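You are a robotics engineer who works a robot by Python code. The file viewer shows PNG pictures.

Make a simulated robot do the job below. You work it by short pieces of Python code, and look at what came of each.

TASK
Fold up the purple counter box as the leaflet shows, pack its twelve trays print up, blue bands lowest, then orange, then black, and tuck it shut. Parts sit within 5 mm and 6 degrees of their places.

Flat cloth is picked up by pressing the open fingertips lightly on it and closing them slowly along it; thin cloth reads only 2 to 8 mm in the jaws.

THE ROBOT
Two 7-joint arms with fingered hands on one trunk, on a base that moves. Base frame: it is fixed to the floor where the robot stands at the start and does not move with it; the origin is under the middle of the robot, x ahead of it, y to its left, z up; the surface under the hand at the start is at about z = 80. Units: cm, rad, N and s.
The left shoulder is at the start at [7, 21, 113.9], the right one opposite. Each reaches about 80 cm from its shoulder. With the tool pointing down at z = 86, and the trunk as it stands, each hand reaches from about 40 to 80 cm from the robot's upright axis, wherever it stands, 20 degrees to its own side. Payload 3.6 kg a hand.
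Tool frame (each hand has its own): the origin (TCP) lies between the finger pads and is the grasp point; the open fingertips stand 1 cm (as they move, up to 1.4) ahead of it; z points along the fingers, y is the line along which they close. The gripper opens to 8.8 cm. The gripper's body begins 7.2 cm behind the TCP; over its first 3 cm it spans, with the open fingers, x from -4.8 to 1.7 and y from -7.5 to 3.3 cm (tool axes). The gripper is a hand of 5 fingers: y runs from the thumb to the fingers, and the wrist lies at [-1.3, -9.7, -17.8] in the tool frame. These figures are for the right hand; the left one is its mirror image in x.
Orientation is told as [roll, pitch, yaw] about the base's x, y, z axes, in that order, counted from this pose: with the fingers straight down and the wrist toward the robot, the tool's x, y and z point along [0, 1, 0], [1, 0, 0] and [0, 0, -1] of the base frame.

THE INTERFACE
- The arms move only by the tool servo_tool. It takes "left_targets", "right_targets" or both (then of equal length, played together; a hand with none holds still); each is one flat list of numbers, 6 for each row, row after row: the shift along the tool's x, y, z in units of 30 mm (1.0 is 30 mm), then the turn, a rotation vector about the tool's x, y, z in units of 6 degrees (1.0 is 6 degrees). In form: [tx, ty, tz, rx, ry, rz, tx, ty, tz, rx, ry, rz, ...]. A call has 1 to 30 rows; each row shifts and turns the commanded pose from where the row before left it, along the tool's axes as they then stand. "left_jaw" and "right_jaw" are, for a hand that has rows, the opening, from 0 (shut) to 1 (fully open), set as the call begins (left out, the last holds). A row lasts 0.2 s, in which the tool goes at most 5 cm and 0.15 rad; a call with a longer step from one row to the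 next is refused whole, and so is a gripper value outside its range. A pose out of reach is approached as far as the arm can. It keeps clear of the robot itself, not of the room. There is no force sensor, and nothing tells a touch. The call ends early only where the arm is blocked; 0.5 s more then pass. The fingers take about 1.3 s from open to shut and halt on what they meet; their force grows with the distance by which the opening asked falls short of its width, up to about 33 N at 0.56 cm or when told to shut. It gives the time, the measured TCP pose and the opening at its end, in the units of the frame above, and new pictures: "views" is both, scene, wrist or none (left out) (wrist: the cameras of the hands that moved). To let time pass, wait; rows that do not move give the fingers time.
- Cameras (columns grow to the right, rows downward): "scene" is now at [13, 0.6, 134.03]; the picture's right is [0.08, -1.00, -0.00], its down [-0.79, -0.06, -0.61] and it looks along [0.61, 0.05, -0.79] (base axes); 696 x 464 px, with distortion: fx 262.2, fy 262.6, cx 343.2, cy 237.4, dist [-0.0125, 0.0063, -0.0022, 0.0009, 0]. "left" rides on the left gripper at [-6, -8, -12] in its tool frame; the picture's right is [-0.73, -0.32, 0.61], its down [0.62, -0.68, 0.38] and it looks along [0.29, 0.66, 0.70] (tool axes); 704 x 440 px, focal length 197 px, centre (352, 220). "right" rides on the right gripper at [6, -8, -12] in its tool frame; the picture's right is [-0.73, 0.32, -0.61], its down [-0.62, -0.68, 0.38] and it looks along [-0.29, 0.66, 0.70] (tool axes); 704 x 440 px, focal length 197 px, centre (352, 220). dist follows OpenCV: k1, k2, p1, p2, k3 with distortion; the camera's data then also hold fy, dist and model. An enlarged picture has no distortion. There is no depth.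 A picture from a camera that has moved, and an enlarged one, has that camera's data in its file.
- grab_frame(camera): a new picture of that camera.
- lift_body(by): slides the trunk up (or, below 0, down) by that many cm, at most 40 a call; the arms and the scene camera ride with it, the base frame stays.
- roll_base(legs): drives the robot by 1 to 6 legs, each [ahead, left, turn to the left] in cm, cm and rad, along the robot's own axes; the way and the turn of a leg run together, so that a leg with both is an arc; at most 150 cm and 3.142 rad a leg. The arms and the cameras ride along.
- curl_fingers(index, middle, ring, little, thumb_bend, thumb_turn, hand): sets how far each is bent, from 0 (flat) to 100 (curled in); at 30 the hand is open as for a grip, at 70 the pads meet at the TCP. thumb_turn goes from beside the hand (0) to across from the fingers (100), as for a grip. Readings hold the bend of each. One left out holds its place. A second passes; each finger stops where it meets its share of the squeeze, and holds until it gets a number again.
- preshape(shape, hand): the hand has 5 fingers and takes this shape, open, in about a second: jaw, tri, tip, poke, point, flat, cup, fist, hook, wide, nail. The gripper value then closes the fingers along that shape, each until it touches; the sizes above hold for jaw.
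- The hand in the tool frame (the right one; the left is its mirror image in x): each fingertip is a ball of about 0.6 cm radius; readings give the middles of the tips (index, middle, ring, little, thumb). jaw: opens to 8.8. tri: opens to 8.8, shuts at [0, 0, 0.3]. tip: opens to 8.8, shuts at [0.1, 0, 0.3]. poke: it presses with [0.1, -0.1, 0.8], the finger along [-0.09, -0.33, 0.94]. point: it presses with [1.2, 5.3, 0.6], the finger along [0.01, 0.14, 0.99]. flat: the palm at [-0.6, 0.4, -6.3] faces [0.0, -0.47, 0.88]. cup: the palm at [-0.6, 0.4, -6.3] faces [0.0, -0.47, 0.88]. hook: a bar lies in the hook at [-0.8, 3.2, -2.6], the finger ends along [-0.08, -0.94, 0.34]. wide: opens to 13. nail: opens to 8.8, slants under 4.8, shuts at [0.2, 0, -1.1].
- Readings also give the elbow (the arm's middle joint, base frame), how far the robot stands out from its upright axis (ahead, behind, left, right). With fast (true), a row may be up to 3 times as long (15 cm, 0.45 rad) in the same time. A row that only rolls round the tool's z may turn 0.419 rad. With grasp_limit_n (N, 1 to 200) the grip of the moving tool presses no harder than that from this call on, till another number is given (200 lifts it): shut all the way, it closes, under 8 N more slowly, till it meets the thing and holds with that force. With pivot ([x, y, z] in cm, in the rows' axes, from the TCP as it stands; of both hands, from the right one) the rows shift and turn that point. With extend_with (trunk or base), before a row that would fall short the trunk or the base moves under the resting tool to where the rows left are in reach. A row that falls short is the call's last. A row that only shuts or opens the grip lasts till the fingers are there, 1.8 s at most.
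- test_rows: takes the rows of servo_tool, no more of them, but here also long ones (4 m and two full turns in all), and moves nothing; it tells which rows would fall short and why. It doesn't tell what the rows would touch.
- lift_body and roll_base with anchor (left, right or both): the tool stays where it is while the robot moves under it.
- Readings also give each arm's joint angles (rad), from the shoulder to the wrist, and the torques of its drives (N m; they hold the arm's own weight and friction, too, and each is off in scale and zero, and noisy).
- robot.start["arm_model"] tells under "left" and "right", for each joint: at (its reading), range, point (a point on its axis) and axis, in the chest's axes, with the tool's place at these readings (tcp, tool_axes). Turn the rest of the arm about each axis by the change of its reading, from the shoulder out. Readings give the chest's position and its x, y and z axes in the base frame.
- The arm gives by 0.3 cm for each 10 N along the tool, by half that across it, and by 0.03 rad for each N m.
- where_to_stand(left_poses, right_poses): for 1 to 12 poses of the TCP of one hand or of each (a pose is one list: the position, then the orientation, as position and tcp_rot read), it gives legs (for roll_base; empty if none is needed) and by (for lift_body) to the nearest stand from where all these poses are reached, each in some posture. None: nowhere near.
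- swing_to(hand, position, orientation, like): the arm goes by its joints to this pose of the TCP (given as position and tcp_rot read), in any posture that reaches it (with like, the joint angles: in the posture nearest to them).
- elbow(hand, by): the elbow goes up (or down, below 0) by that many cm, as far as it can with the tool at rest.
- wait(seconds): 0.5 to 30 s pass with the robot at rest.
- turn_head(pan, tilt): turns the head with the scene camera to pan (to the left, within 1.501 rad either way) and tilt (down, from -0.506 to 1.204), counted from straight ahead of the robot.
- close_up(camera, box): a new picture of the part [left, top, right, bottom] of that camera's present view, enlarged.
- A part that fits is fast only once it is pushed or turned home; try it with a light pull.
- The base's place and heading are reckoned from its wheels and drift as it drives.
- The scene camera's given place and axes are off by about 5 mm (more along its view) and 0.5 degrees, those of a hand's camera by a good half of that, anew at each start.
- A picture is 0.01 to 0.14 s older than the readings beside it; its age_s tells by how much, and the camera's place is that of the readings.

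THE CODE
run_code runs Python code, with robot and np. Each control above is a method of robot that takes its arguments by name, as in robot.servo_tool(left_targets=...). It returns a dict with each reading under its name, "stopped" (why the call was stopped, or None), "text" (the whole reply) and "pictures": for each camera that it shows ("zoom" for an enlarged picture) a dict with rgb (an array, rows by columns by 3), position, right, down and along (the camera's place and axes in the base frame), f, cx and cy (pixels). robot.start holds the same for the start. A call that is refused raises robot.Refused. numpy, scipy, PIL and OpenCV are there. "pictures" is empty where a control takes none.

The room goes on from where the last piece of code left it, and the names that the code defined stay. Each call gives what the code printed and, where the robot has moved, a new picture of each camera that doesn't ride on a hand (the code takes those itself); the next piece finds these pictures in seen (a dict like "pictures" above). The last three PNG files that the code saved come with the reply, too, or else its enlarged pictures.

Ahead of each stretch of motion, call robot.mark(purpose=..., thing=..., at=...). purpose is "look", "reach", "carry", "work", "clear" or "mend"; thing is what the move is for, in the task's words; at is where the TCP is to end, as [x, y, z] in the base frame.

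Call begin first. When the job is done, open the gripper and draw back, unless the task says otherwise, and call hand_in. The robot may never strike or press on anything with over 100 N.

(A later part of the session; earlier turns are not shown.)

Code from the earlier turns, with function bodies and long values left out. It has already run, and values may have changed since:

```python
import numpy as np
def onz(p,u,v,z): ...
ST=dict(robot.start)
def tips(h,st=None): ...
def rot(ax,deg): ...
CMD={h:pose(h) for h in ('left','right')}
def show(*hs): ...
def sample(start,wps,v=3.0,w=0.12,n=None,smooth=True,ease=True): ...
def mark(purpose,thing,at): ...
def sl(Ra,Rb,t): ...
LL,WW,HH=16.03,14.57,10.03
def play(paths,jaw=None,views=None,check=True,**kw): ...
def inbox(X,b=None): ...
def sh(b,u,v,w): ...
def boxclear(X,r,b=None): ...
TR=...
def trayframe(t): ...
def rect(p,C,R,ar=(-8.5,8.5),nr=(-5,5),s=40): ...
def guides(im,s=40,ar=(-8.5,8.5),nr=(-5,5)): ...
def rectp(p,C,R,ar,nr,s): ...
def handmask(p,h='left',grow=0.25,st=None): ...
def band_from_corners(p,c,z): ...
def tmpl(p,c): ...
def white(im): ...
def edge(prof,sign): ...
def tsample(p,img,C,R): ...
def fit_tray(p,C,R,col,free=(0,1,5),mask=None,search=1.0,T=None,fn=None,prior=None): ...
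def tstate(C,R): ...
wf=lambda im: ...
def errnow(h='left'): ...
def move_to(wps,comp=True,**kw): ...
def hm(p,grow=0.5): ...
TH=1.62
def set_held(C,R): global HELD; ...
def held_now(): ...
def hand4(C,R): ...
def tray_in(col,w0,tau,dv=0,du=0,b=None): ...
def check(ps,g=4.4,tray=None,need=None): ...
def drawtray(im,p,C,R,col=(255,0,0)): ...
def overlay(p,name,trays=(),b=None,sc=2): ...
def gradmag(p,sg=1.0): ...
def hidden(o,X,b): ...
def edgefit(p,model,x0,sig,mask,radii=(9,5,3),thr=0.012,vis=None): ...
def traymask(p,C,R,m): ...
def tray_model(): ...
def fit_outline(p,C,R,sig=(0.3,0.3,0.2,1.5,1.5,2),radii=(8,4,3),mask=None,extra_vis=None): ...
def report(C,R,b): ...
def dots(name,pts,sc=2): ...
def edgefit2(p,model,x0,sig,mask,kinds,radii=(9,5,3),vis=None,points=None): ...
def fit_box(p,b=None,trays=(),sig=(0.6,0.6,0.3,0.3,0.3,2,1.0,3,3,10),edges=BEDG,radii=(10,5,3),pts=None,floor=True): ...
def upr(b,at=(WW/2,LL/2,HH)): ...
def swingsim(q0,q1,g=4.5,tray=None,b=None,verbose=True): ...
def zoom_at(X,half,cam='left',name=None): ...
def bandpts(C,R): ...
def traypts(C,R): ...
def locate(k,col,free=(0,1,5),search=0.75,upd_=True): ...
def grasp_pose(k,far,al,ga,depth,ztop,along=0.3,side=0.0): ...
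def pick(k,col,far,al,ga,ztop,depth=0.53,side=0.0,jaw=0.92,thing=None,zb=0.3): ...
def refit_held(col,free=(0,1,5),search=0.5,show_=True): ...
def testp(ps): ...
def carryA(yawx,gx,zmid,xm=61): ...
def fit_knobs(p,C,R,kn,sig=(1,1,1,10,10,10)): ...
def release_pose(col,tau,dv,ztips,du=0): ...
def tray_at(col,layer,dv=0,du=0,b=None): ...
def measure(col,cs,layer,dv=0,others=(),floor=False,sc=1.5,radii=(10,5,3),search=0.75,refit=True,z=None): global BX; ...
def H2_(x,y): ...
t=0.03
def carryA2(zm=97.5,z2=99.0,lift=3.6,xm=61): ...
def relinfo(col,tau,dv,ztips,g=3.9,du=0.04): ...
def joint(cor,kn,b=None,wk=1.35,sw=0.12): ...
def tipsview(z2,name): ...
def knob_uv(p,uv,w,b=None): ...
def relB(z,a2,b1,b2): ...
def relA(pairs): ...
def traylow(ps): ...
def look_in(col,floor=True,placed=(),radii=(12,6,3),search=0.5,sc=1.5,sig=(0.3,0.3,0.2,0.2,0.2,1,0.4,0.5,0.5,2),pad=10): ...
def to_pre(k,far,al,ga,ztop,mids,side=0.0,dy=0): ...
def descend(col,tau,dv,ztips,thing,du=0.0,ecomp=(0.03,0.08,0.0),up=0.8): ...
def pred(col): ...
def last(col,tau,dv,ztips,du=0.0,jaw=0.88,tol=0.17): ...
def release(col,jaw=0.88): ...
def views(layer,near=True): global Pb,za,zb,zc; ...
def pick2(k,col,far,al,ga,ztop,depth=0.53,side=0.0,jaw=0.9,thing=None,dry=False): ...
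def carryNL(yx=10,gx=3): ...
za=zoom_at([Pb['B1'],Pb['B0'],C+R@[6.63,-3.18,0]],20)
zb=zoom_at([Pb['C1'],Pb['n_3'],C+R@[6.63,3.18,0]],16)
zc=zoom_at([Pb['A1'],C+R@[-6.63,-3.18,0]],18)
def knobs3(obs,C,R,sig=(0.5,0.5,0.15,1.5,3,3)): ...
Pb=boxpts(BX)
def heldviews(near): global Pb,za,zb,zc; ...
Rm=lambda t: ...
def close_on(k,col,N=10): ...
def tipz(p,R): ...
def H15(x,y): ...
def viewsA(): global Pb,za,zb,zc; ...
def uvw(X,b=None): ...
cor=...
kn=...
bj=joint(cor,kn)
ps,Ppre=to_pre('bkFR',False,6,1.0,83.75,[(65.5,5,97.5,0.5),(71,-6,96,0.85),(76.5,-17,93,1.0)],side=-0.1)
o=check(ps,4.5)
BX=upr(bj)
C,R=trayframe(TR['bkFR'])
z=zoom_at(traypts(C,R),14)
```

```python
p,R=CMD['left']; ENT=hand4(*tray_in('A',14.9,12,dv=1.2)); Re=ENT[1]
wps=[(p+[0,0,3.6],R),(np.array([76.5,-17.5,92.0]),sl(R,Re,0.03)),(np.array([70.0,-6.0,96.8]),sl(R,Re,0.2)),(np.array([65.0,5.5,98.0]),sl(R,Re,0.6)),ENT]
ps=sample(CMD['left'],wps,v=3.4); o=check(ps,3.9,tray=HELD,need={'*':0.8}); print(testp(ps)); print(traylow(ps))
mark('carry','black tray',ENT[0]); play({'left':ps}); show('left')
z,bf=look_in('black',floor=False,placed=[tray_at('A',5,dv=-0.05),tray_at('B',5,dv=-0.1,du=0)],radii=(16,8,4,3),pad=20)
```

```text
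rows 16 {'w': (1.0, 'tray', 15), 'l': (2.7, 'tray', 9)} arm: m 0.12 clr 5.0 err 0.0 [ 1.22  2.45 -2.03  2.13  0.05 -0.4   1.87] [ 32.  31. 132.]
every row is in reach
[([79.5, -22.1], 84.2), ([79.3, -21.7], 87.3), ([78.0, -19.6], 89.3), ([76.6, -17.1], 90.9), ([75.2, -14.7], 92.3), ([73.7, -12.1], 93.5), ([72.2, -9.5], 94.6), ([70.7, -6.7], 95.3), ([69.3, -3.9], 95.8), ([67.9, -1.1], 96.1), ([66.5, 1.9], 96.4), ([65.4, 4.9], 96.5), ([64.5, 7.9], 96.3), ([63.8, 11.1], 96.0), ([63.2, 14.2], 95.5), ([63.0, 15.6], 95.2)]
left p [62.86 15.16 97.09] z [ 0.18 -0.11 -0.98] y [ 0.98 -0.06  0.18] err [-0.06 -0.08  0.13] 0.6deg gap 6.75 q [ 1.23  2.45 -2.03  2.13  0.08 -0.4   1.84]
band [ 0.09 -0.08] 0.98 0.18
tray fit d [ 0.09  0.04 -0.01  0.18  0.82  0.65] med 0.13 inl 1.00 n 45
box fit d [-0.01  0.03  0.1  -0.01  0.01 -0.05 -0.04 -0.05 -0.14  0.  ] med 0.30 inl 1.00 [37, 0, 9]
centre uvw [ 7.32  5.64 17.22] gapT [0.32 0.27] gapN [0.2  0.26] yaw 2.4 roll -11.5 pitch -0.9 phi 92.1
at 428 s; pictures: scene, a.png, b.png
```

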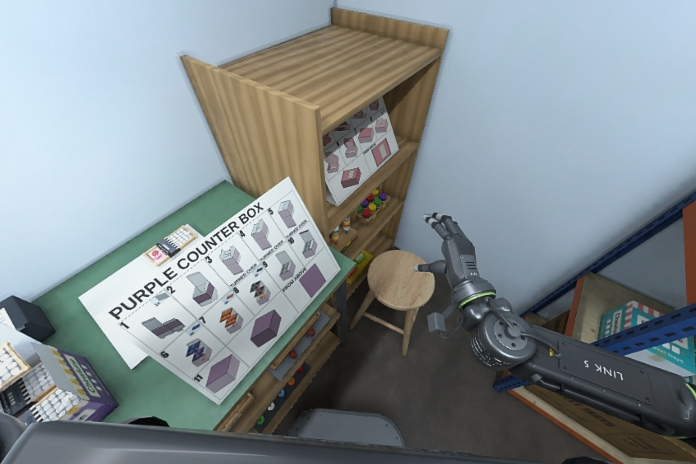

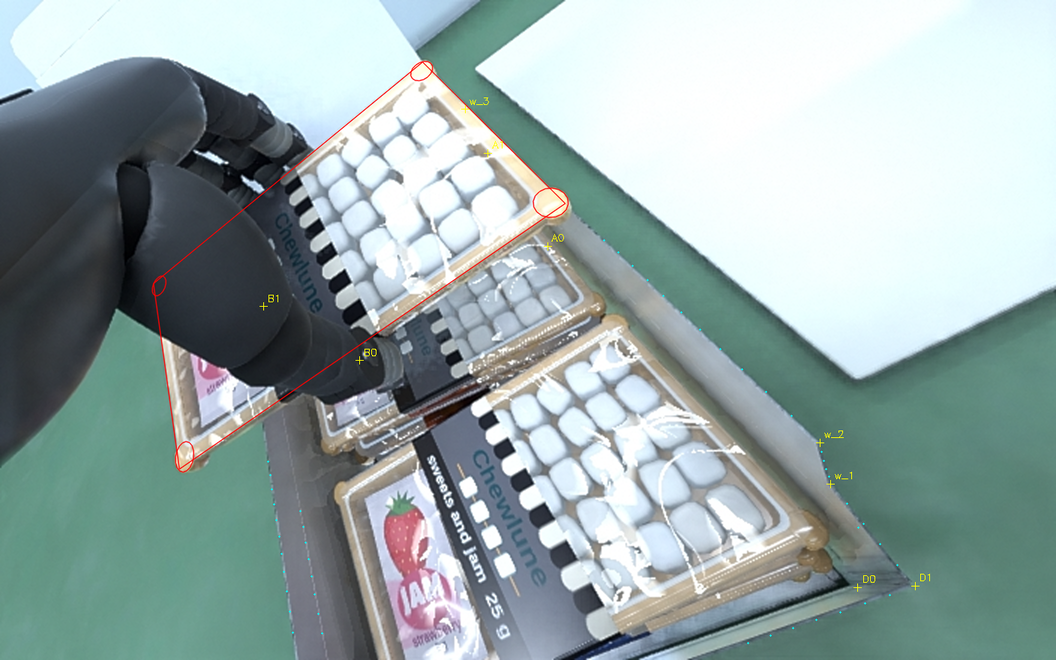

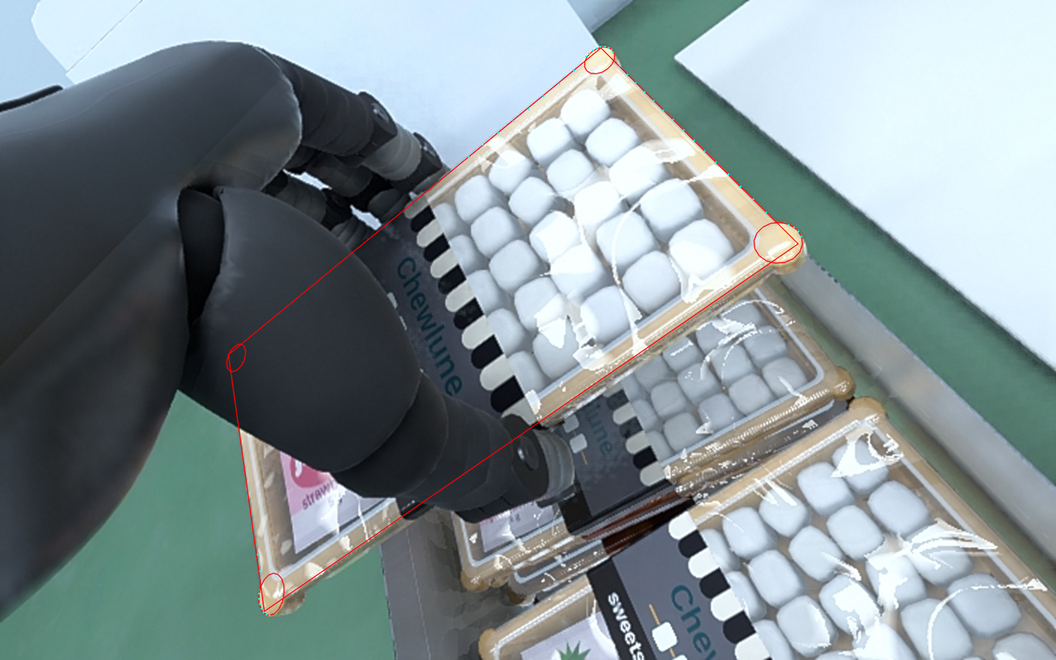

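```python
BX=upr(bf); BX['l']=-41
descend('A',17,0.05,89.5,'black tray',du=0.04,ecomp=(0.0,0.0,0))
z,bf=look_in('black',floor=False,placed=[tray_at('A',5,dv=-0.05),tray_at('B',5,dv=-0.1,du=0)],radii=(16,8,4,3),pad=20)
```

```text
tau 17 dv 0.05 TCP [63.85 15.1  90.85] pivot v,w [7.08 8.58] ->centre v 4.08 tips v [0.92 0.87 8.29] {'Kw': (0.81, 'mid'), 'l': (0.78, 'mid')}
rows 4 {'T': (0.3, 'tray', 2), 'N': (0.2, 'tray', 2), 'Kw': (1.6, 'tray', 3), 'w': (0.2, 'tray', 3), 'n': (0.2, 'tray', 2), 'l': (1.4, 'mid', 3)} arm: m 0.10 clr 17.5 err 0.0 [ 1.58  2.47 -2.29  2.02 -0.19 -0.44  1.81] [ 31.  32. 124.]
every row is in reach
left p [63.75 15.   91.89] z [ 0.27 -0.11 -0.96] y [ 0.96 -0.09  0.28] err [ 0.05 -0.1   0.24] 0.2deg gap 6.81 q [ 1.58  2.48 -2.28  2.02 -0.17 -0.43  1.8 ]
band [-0.13  0.16] 0.98 0.18
tray fit d [ 0.13 -0.02 -0.11 -0.    1.57 -0.28] med 0.19 inl 1.00 n 44
box fit d [-0.05  0.01 -0.03  0.01 -0.   -0.1   0.02 -0.04 -0.07  0.1 ] med 0.19 inl 0.93 [46, 0, 8]
centre uvw [ 7.2   4.83 11.92] gapT [0.1  0.23] gapN [0.43 0.3 ] yaw 0.4 roll -17.2 pitch -1.6 phi 92.1
at 429 s; pictures: scene, a.png, b.png
```

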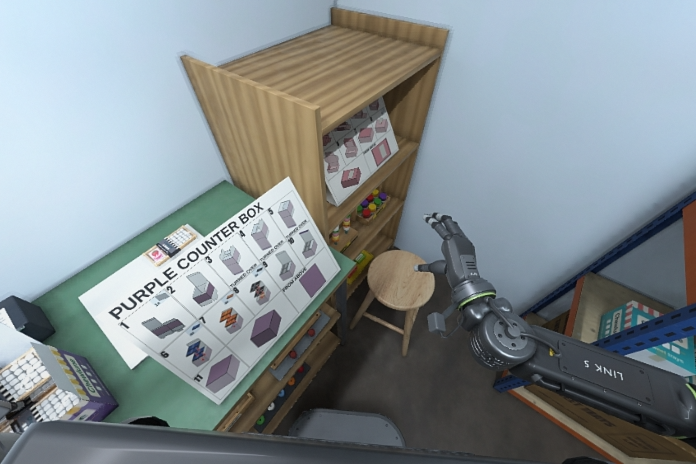

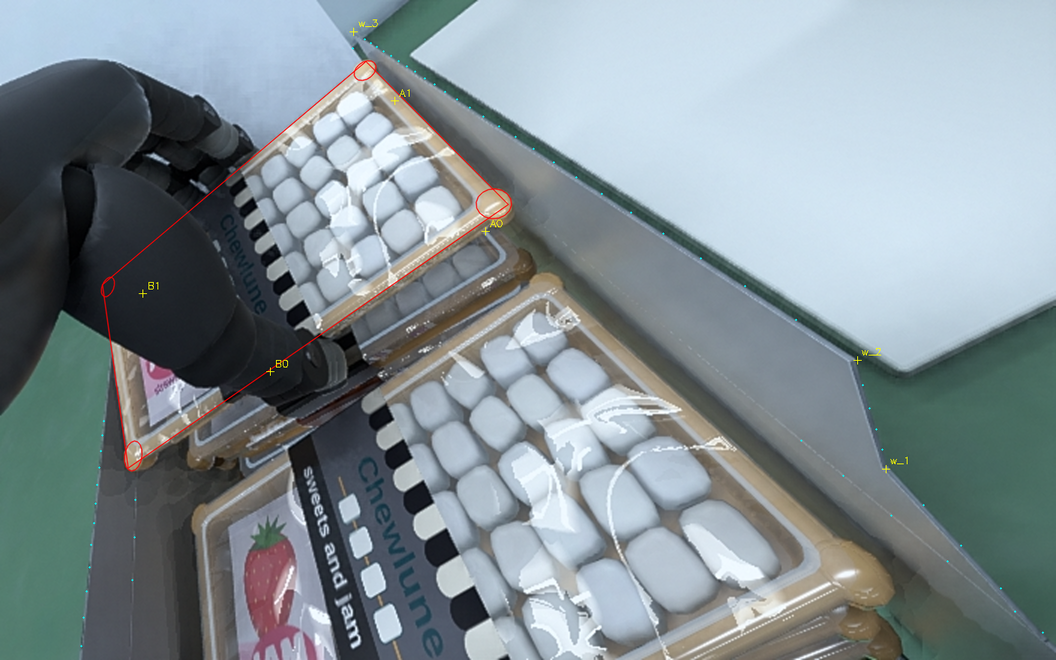

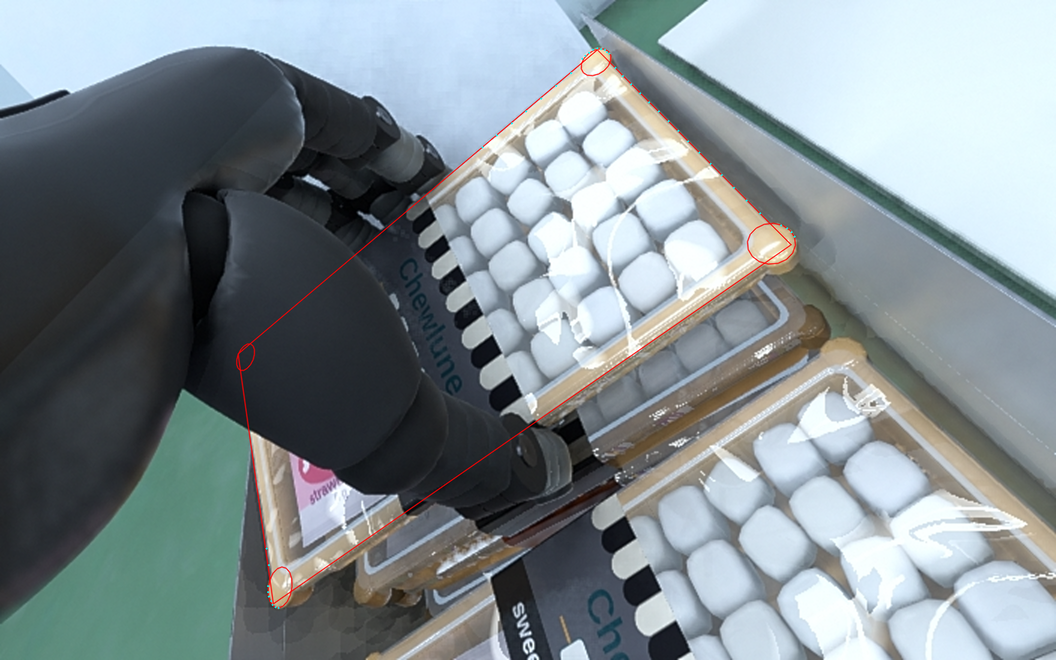

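```python
BX=upr(bf); BX['l']=-41
ok=last('A',17,0.05,89.42,du=0.02,jaw=0.9); print(ok)
if ok: viewsA()
```

```text
tau 17 dv 0.05 TCP [63.91 15.08 90.77] pivot v,w [7.08 8.39] ->centre v 4.08 tips v [0.76 0.69 8.18] {'Kw': (0.72, 'mid'), 'l': (0.68, 'mid')}
pivot w 8.23 -> v 4.03 u 7.40 yaw 1.6 tips z [91.49 91.39 91.69 89.39] v [0.69 0.65 8.14]
err u 0.09 v -0.04
[34.0, 34.0, 34.0, 35.0, 33.0, 98.0] [[6.1, 0.12, 11.39], [7.59, 0.08, 11.24], [9.08, 0.03, 11.57], [6.64, 8.86, 8.82]]
True
at 431 s; pictures: scene, a.png, b.png, c.png
```

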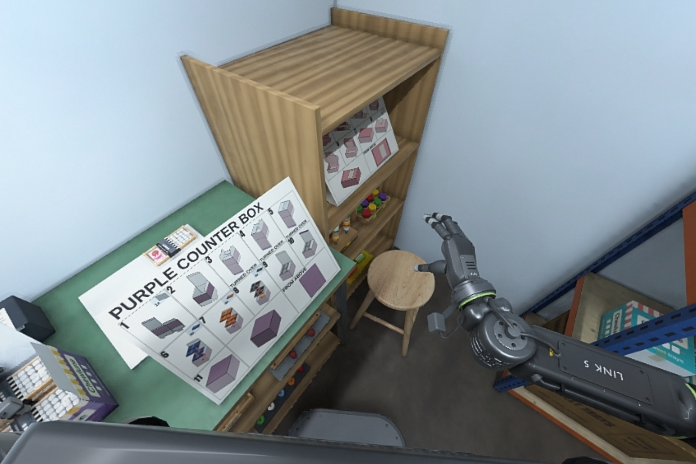

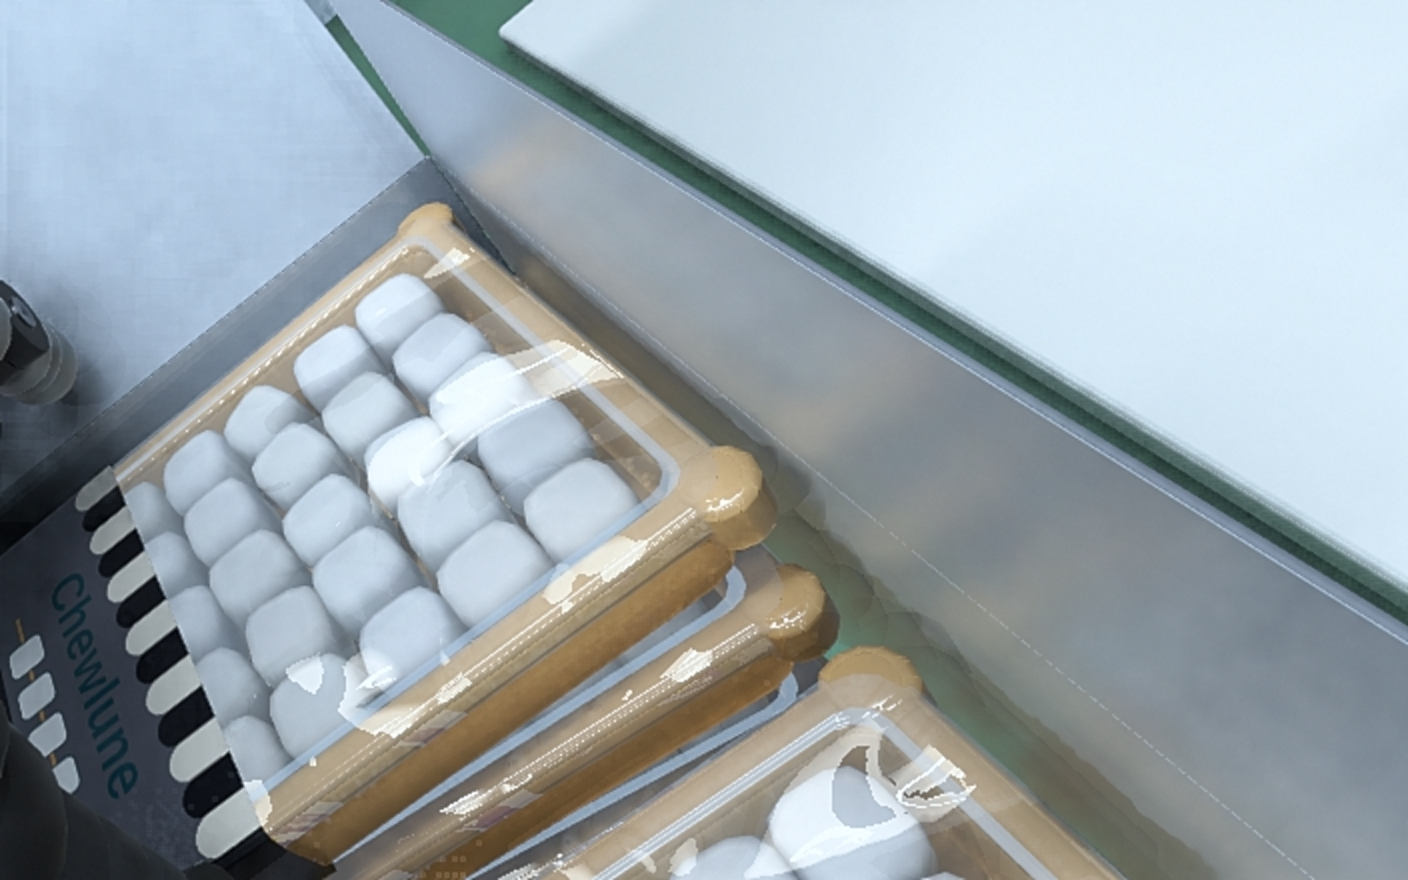

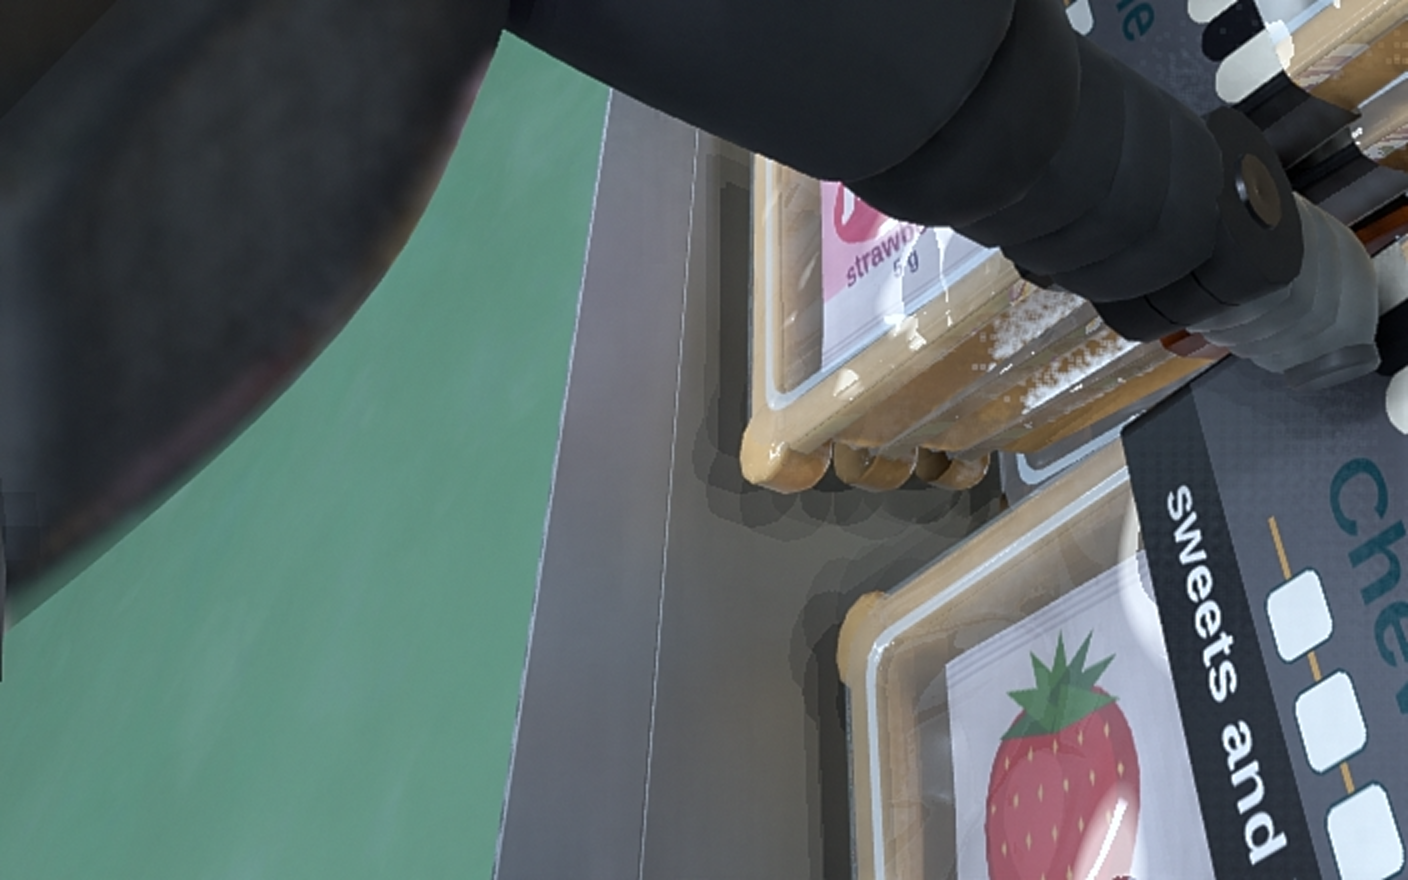

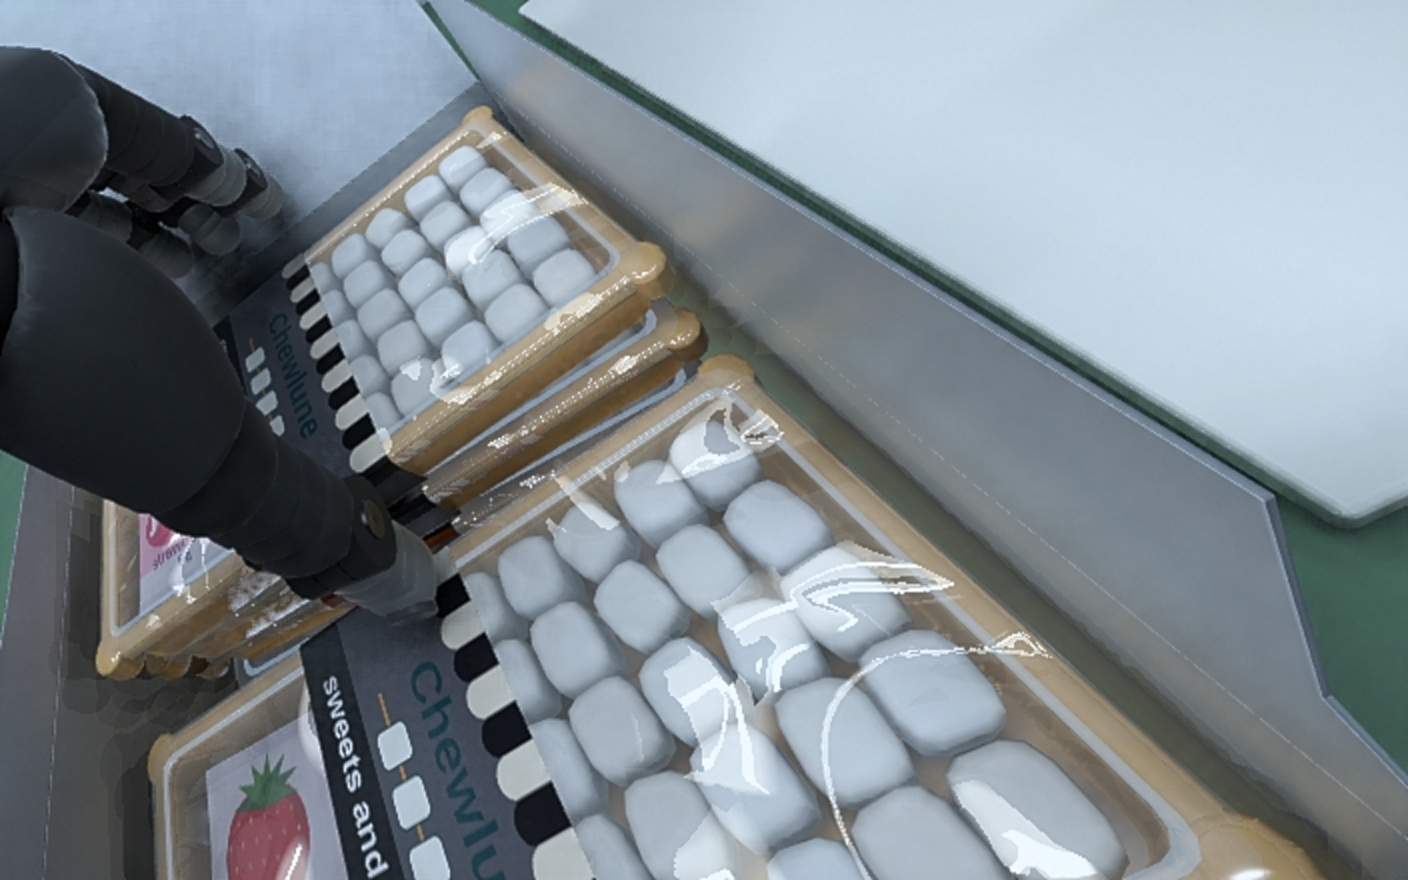

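```python
cor=[(za,(t,t,HH),H2_(431,156)),(zc,tuple(np.array(uvw(Pb['w_1']))+[t,0,0]),H2_(1323,697)),(zc,tuple(np.array(uvw(Pb['w_2']))+[t,0,0]),H2_(1265,497))]
kn=[('A6',za,(-1,-1),H2_(426,224)),('A6',za,(-1,1),H2_(720,482)),('A6',zb,(1,1),H2_(766,445)),('A5',za,(-1,1),H2_(784,600)),('B5',za,(-1,-1),H2_(871,682)),('B5',zb,(1,-1),H2_(868,637))]
bj=joint(cor,kn)
for uv in ((699,130),(639,879)):
    r=onz(zb,*H2_(*uv),(bj['p']+bj['R']@[WW,8,HH])[2]); print(np.round(uvw(np.ravel(r),bj),2))
TR['bkFR'][2]=82.42
ps,Ppre=to_pre('bkFR',False,6,1.0,82.12,[(65.5,5,97.5,0.5),(71,-6,95.5,0.85),(76.5,-17,92,1.0)],side=-0.1)
o=check(ps,4.5); print(testp(ps),Ppre); print([np.round(inbox(p_+np.array(ST['left_fingertips'])[4]@R_.T),2).tolist() for p_,R_ in ps[:3]])
P,Rg,d=grasp_pose('bkFR',False,6,1.0,0.55,82.12,side=-0.1); o=check(ps+sample(ps[-1],[(P,Rg)],v=2),4.5)
```

```text
[-0.08 -0.05 -0.15 -0.49  0.19  0.49 -0.29 -0.  ] {'A5': array([7.37, 4.14, 1.  ]), 'A6': array([7.24, 3.98, 2.35]), 'B5': array([ 7.36, 11.84,  2.37])}
[-0.2  0.  -0.2 -0.3  0.2  0.3  1.1  0.3 -0.7 -0.2  0.1  0.1  0.   0.   0.2 -0.1 -0.4 -0.1  0.   0.9  0.9]
[14.77  2.87 10.04]
[14.78 10.91 10.02]
rows 15 {'Kw': (2.5, 'mid', 0), 'w': (1.5, 'th', 3), 'l': (1.9, 'mid', 0)} arm: m 0.07 clr 6.8 err 0.0 [ 1.19  1.08 -1.67  1.08  0.92 -0.79  1.49] [ 54.   2. 119.]
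every row is in reach [ 79.17 -22.5   88.43]
[[6.59, 9.34, 10.63], [6.03, 10.4, 13.89], [3.11, 10.23, 15.48]]
rows 20 {'Kw': (2.5, 'mid', 0), 'w': (1.5, 'th', 3), 'l': (1.9, 'mid', 0)} arm: m 0.07 clr 3.5 err 0.0 [ 1.06  0.94 -1.69  0.84  0.94 -0.64  1.5 ] [ 53.  -2. 116.]
at 431 s; pictures: scene
```

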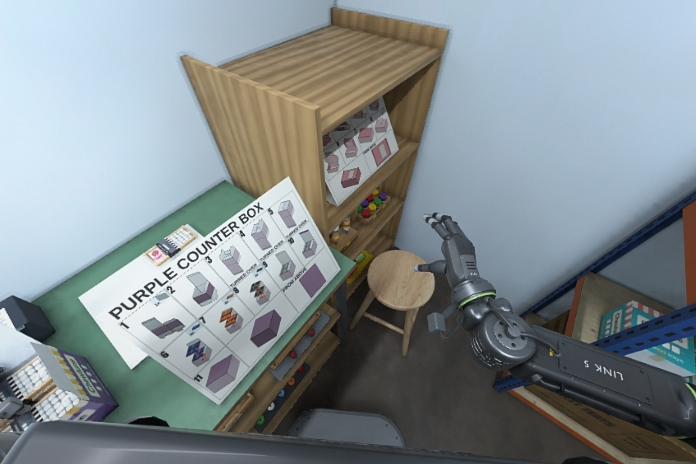

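```python
BXa=upr(bj); BX=dict(BXa,phi=92.1); BX['l']=-41
mark('reach','black tray',Ppre); play({'left':ps}); show('left')
zz,C2,R2=locate('bkFR','black')
C,R=trayframe(TR['bkFR']); z=zoom_at(traypts(C,R),14); overlay(z,'a.png',[(C,R)],sc=2)
pick2('bkFR','black',False,6,1.0,82.12,depth=0.55,side=-0.1,jaw=0.9,thing='black tray',dry=True)
```

```text
left p [ 79.27 -22.6   88.6 ] z [-0.02 -0.1  -0.99] y [ 1.   -0.01 -0.01] err [ 0.1  -0.1   0.17] 0.2deg gap 8.07 q [ 1.09  1.1  -1.5   1.1   0.86 -0.83  1.45]
bkFR [79.04, -22.58, 82.42, -1.17] ncc 0.99 seen 0.76
rows 5 {} arm: m 0.60 clr 3.0 err 0.0 [ 0.98  0.96 -1.53  0.88  0.87 -0.66  1.44] [ 53.  -1. 115.]
[ 0.59  0.69  0.54 -0.43  0.37] [(0.6, 0.0), (0.64, 0.0), (0.68, 0.0), (0.73, 0.0), (0.75, 0.0)] every row is in reach
not moved
at 435 s; pictures: scene, a.png
```

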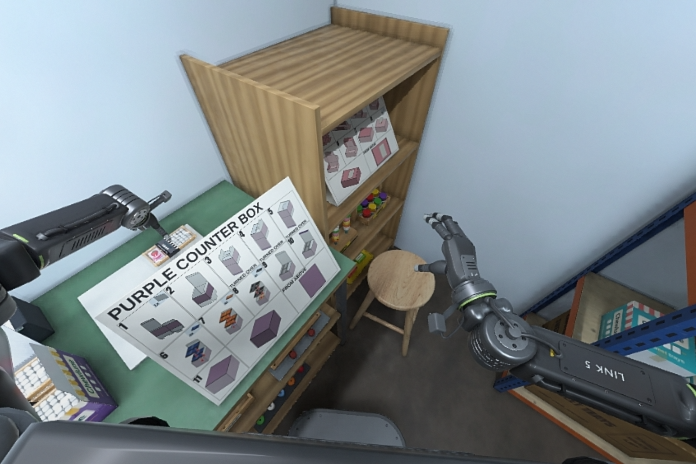

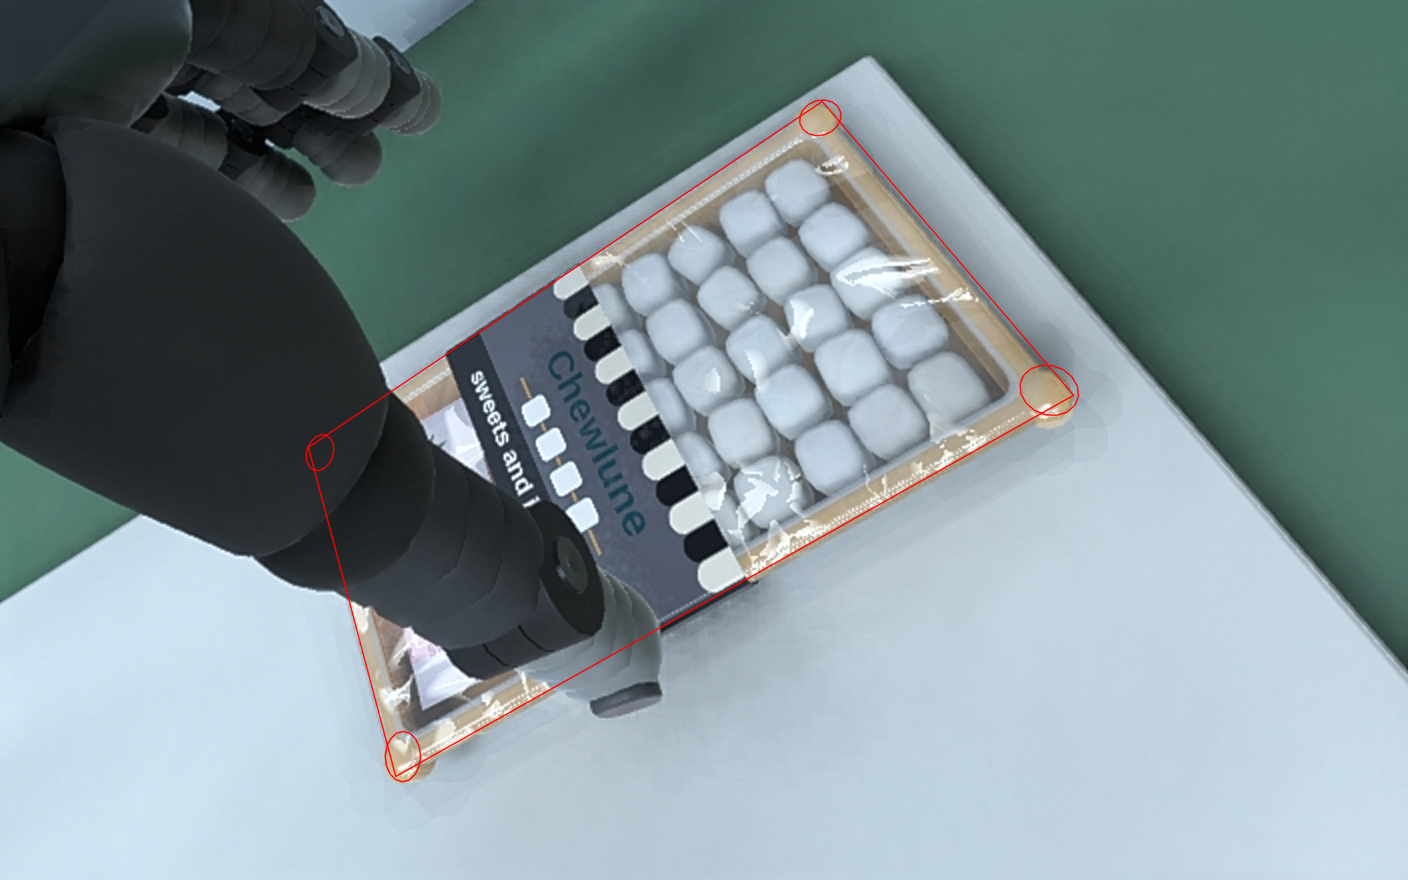

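```python
pick2('bkFR','black',False,6,1.0,82.12,depth=0.55,side=-0.1,jaw=0.9,thing='black tray'); print(ST['left_bend'],ST['left_elbow'])
```

```text
rows 5 {} arm: m 0.60 clr 3.0 err 0.0 [ 0.98  0.96 -1.53  0.88  0.87 -0.66  1.44] [ 53.  -1. 115.]
[ 0.59  0.69  0.54 -0.43  0.37] [(0.6, 0.0), (0.64, 0.0), (0.68, 0.0), (0.73, 0.0), (0.75, 0.0)] every row is in reach
off [-0.05  0.1   0.21] depths [ 0.36  0.6   0.38 -1.05  0.22]
gap 7.24 band [0.3  0.49] 0.96 0.25
[[-0.49, 4.57, 0.27], [0.92, 3.38, 0.33], [2.22, 3.6, -0.03], [-0.1, -4.4, 0.33]] [ 0.46 -0.45 -0.34]
[33.0, 43.0, 43.0, 46.0, 37.0, 98.0] [52.54, -0.16, 114.94]
at 438 s; pictures: scene, a.png
```

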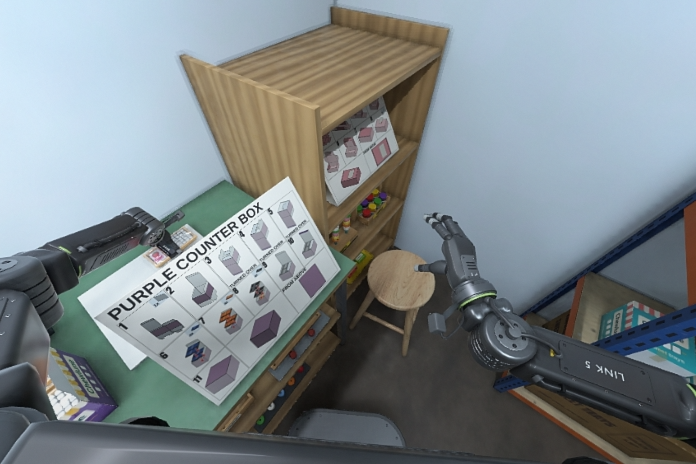

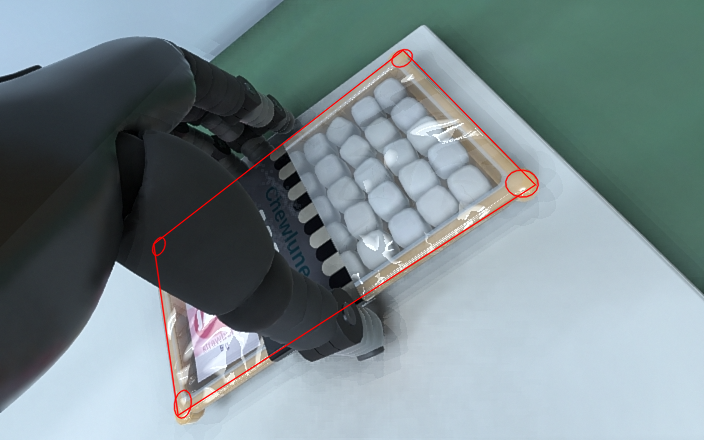

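```python
C,R=held_now(); TR['bkFR']=tstate(C,R); print(TR['bkFR'])
p,Rh=CMD['left']; P=p+[-0.3,0.1,-0.25]
mark('mend','black tray',P); play({'left':[(p,Rh),(p,Rh),(P,Rh)]},jaw={'left':0.9})
print('depths',(82.12-tips('left')[:,2]).round(2),ST['left_bend'])
close_on('bkFR','black',N=12); print(np.array(ST['left_fingertips'])[[0,1,2,4]].round(2).tolist(), HELD[0].round(2),ST['left_bend'],(82.12-tips('left')[:,2]).round(2))
```

```text
[78.46, -22.27, 82.42, -1.17]
depths [ 0.51  0.57  0.44 -0.86  0.27] [33.0, 33.0, 35.0, 38.0, 33.0, 98.0]
gap 6.42 band [-0.02  0.26] 0.96 0.22
[[-0.5, 3.54, 0.31], [0.92, 3.72, 0.35], [2.3, 3.5, 0.0], [-0.1, -4.46, 0.22]] [ 0.3  -0.21 -0.47] [43.0, 42.0, 44.0, 45.0, 38.0, 98.0] [ 0.45  0.64  0.43 -0.44  0.28]
at 441 s; pictures: scene, a.png
```

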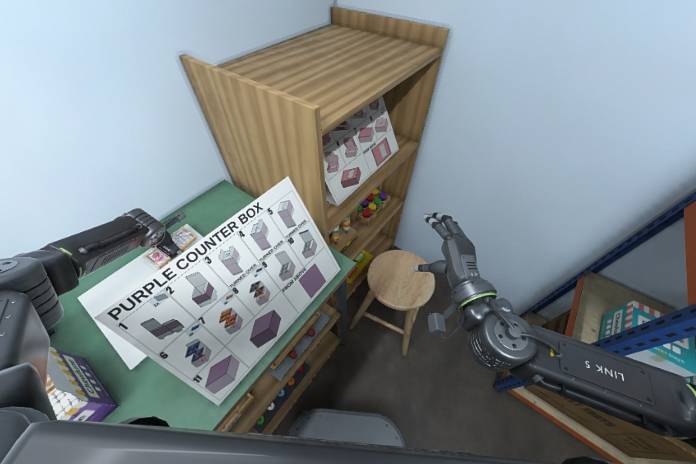

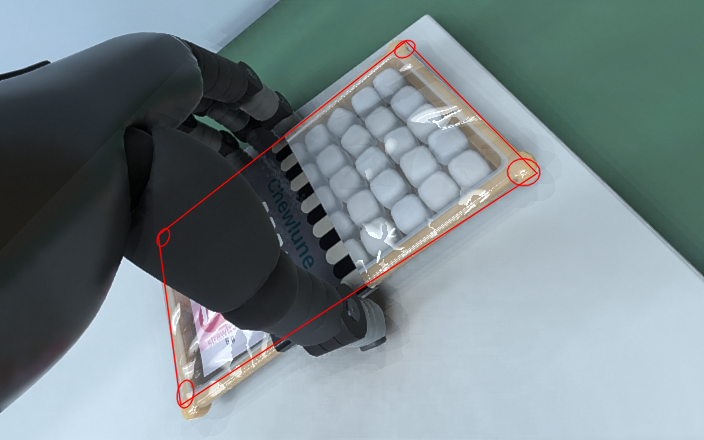

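```python
p,R=CMD['left']; mark('carry','black tray',p+[0,0,3.2]); play({'left':sample(CMD['left'],[(p+[0,0,3.2],R)],v=1.6)}); show('left')
print(np.array(ST['left_fingertips'])[[0,1,2,4]].round(2).tolist(),ST['left_bend'])
z=refit_held('black',show_=False); C,R=held_now(); zt=zoom_at(traypts(C,R),8); (C,R),tg1=fit_outline(zt,C,R,sig=(0.2,0.2,0.1,1,2,2),radii=(12,6,3)); set_held(C,R); overlay(zt,'b.png',[(C,R)]); print(HELD[0].round(2),R.round(3))
```

```text
left p [ 78.57 -22.7   84.83] z [-0.03 -0.1  -0.99] y [ 1.   -0.05 -0.02] err [ 0.05 -0.03 -0.03] 0.2deg gap 6.43 q [ 1.    1.05 -1.48  1.03  0.84 -0.75  1.44]
[[-0.5, 3.54, 0.31], [0.85, 3.5, 0.26], [2.3, 3.5, 0.0], [0.01, -4.1, 0.3]] [43.0, 43.0, 44.0, 45.0, 39.0, 99.0]
band [-0.17  0.    2.24] 0.97 0.24
tray fit d [ 0.07  0.06  0.03 -0.08  0.45  0.57] med 0.30 inl 1.00 n 47
[ 0.2  -0.26 -0.49] [[-0.03 -1.    0.  ]
 [ 1.   -0.03  0.01]
 [-0.01  0.    1.  ]]
at 442 s; pictures: scene, b.png
```

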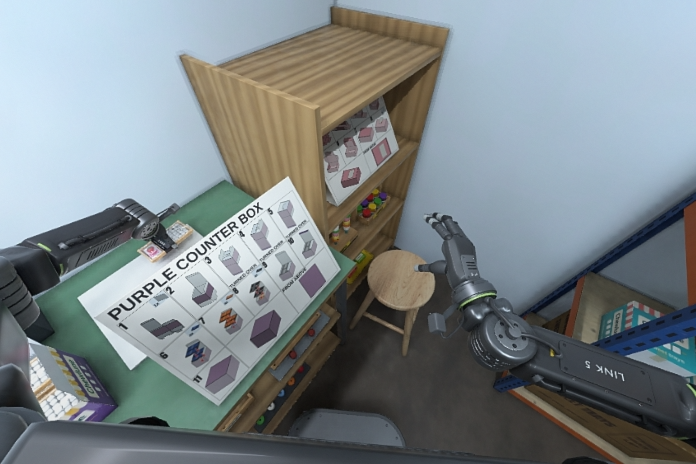

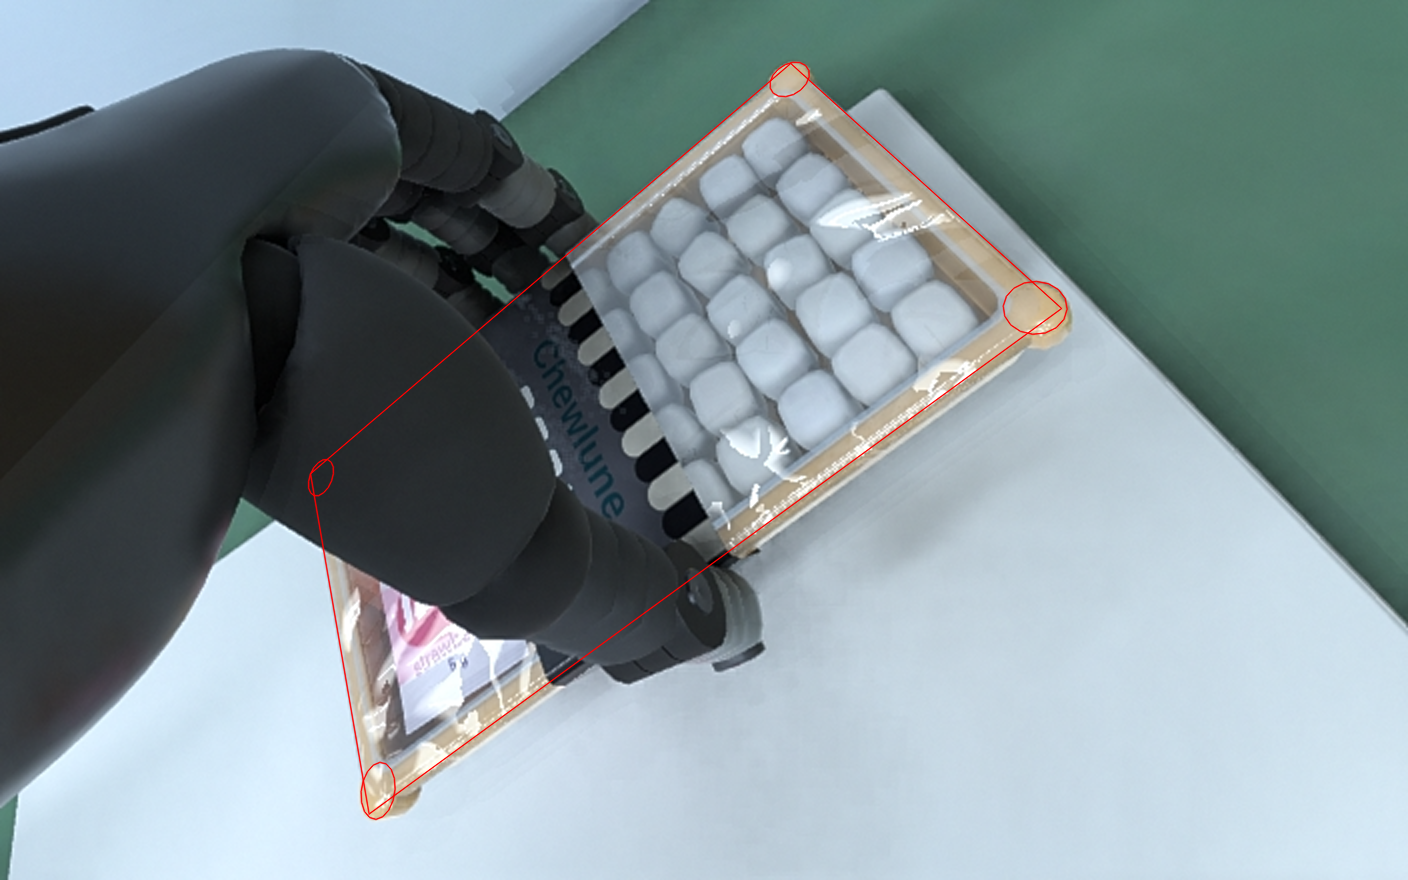

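```python
YAWK=0.25
def tray_in(col,w0,tau,dv=0,du=0,b=None):
    b=b or BX; s=1 if col=='B' else -1; vc=LL/2+s*4.0+dv
    R=b['R']@rot([0,0,1],YAWK*(b['phi']-90))@rot([1,0,0],s*tau); piv=sh(b,WW/2+du,vc-s*3.43,w0)
    return piv+R@[0,s*3.43,TH],R
p,R=CMD['left']; ENT=hand4(*tray_in('B',14.9,7,dv=-1.0)); Re=ENT[1]
wps=[(np.array([76.0,-18.5,90.0]),sl(R,Re,0.03)),(np.array([69.0,-6.5,96.4]),sl(R,Re,0.2)),(np.array([61.5,5.5,97.9]),sl(R,Re,0.6)),ENT]
ps=sample(CMD['left'],wps,v=3.4); o=check(ps,3.9,tray=HELD,need={'*':0.8}); print(testp(ps)); print(traylow(ps))
mark('carry','black tray',ENT[0]); play({'left':ps}); show('left')
z,bf=look_in('black',floor=False,placed=[tray_at('A',6,dv=-0.05),tray_at('B',5,dv=-0.1,du=0)],radii=(16,8,4,3),pad=14)
```

```text
rows 16 {'w': (1.0, 'tray', 15)} arm: m 0.16 clr 5.6 err 0.0 [ 0.84  2.4  -1.88  2.13  0.79 -0.2   1.38] [ 36.  27. 139.]
every row is in reach
[([77.7, -21.5], 85.0), ([76.6, -19.7], 87.4), ([75.3, -17.5], 89.3), ([74.0, -15.2], 91.0), ([72.6, -12.8], 92.5), ([71.2, -10.3], 93.8), ([69.6, -7.7], 94.8), ([68.0, -5.0], 95.4), ([66.3, -2.4], 95.8), ([64.5, 0.2], 96.2), ([62.8, 2.9], 96.4), ([61.3, 5.7], 96.5), ([60.1, 8.6], 96.4), ([59.0, 11.6], 96.0), ([58.1, 14.6], 95.4), ([57.7, 15.9], 95.1)]
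left p [57.87 15.73 96.58] z [-0.16 -0.08 -0.98] y [ 0.98 -0.13 -0.14] err [-0.01  0.09 -0.04] 0.3deg gap 6.51 q [ 0.87  2.4  -1.9   2.12  0.82 -0.21  1.33]
band [ 0.13 -0.11] 0.99 0.19
tray fit d [ 0.01  0.16  0.2   0.38 -0.16 -0.65] med 0.24 inl 0.98 n 48
box fit d [ 0.13 -0.05  0.22  0.02  0.02 -0.45 -0.12 -0.07 -0.    0.  ] med 0.15 inl 1.00 [16, 0, 3]
centre uvw [ 7.61 10.97 16.86] gapT [0.5  0.68] gapN [ 0.03 -0.15] yaw 0.3 roll 7.7 pitch 0.2 phi 92.0
at 447 s; pictures: scene, a.png, b.png
```

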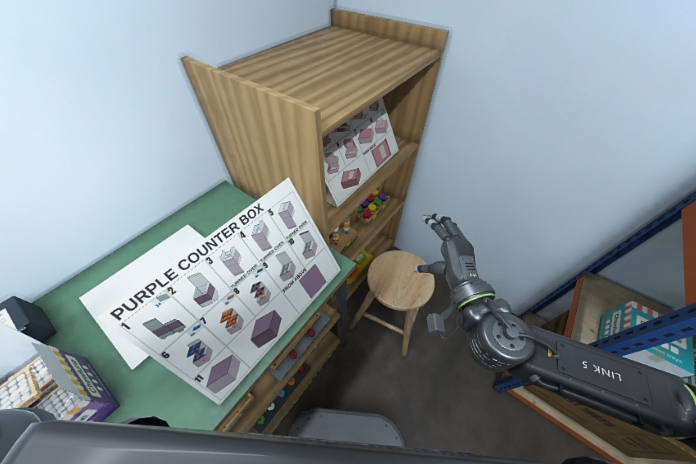

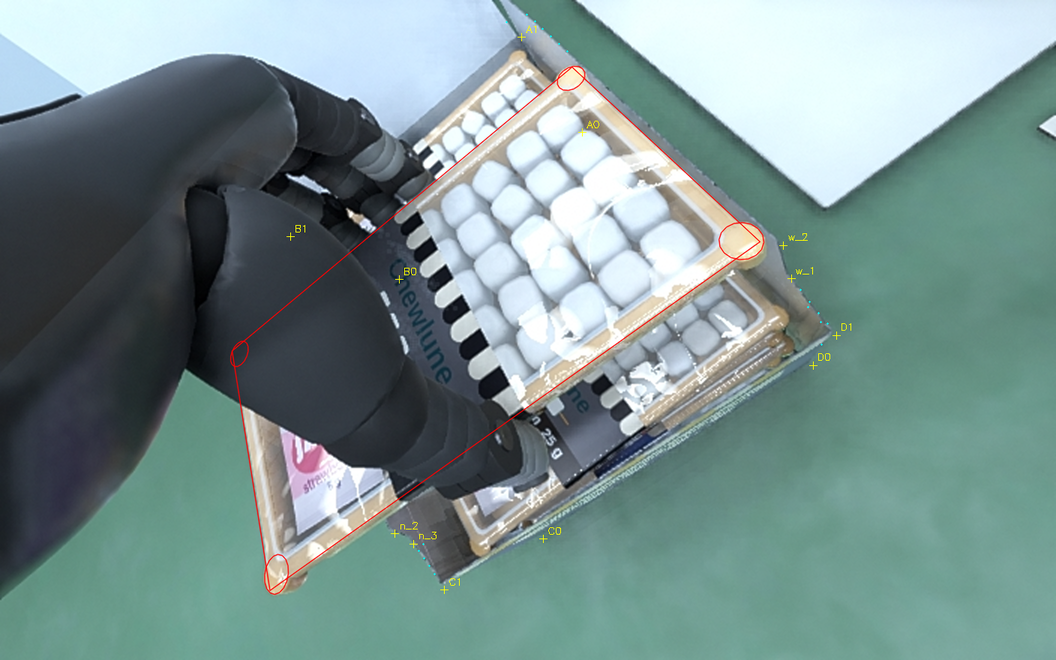

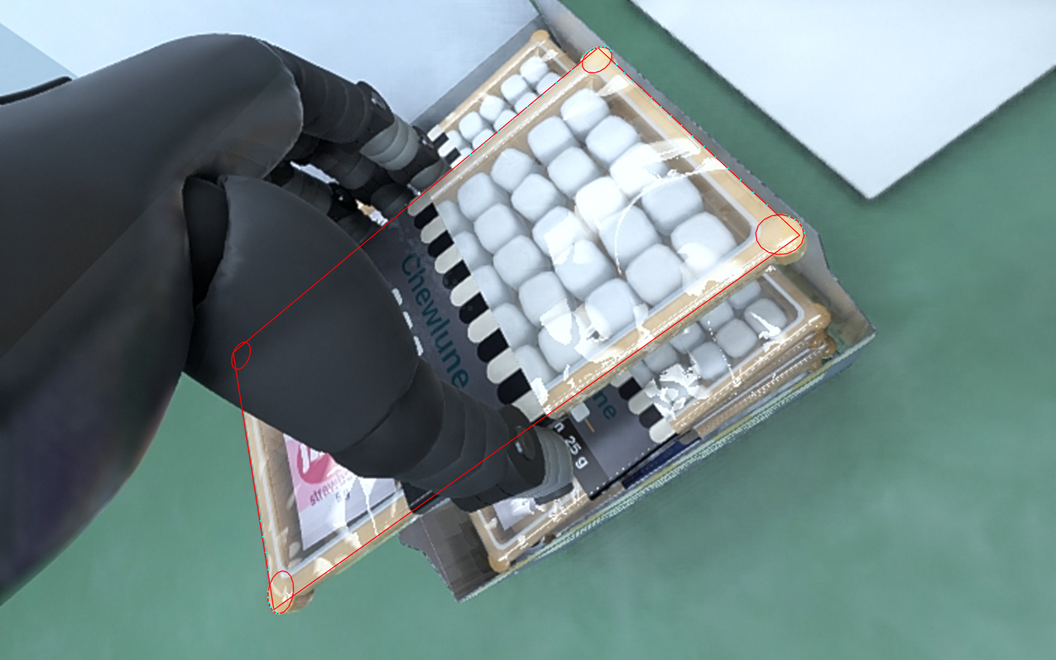

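```python
BX=upr(bf); BX['l']=-41
heldviews(True)
```

```text
at 447 s; pictures: a.png, b.png, c.png
```

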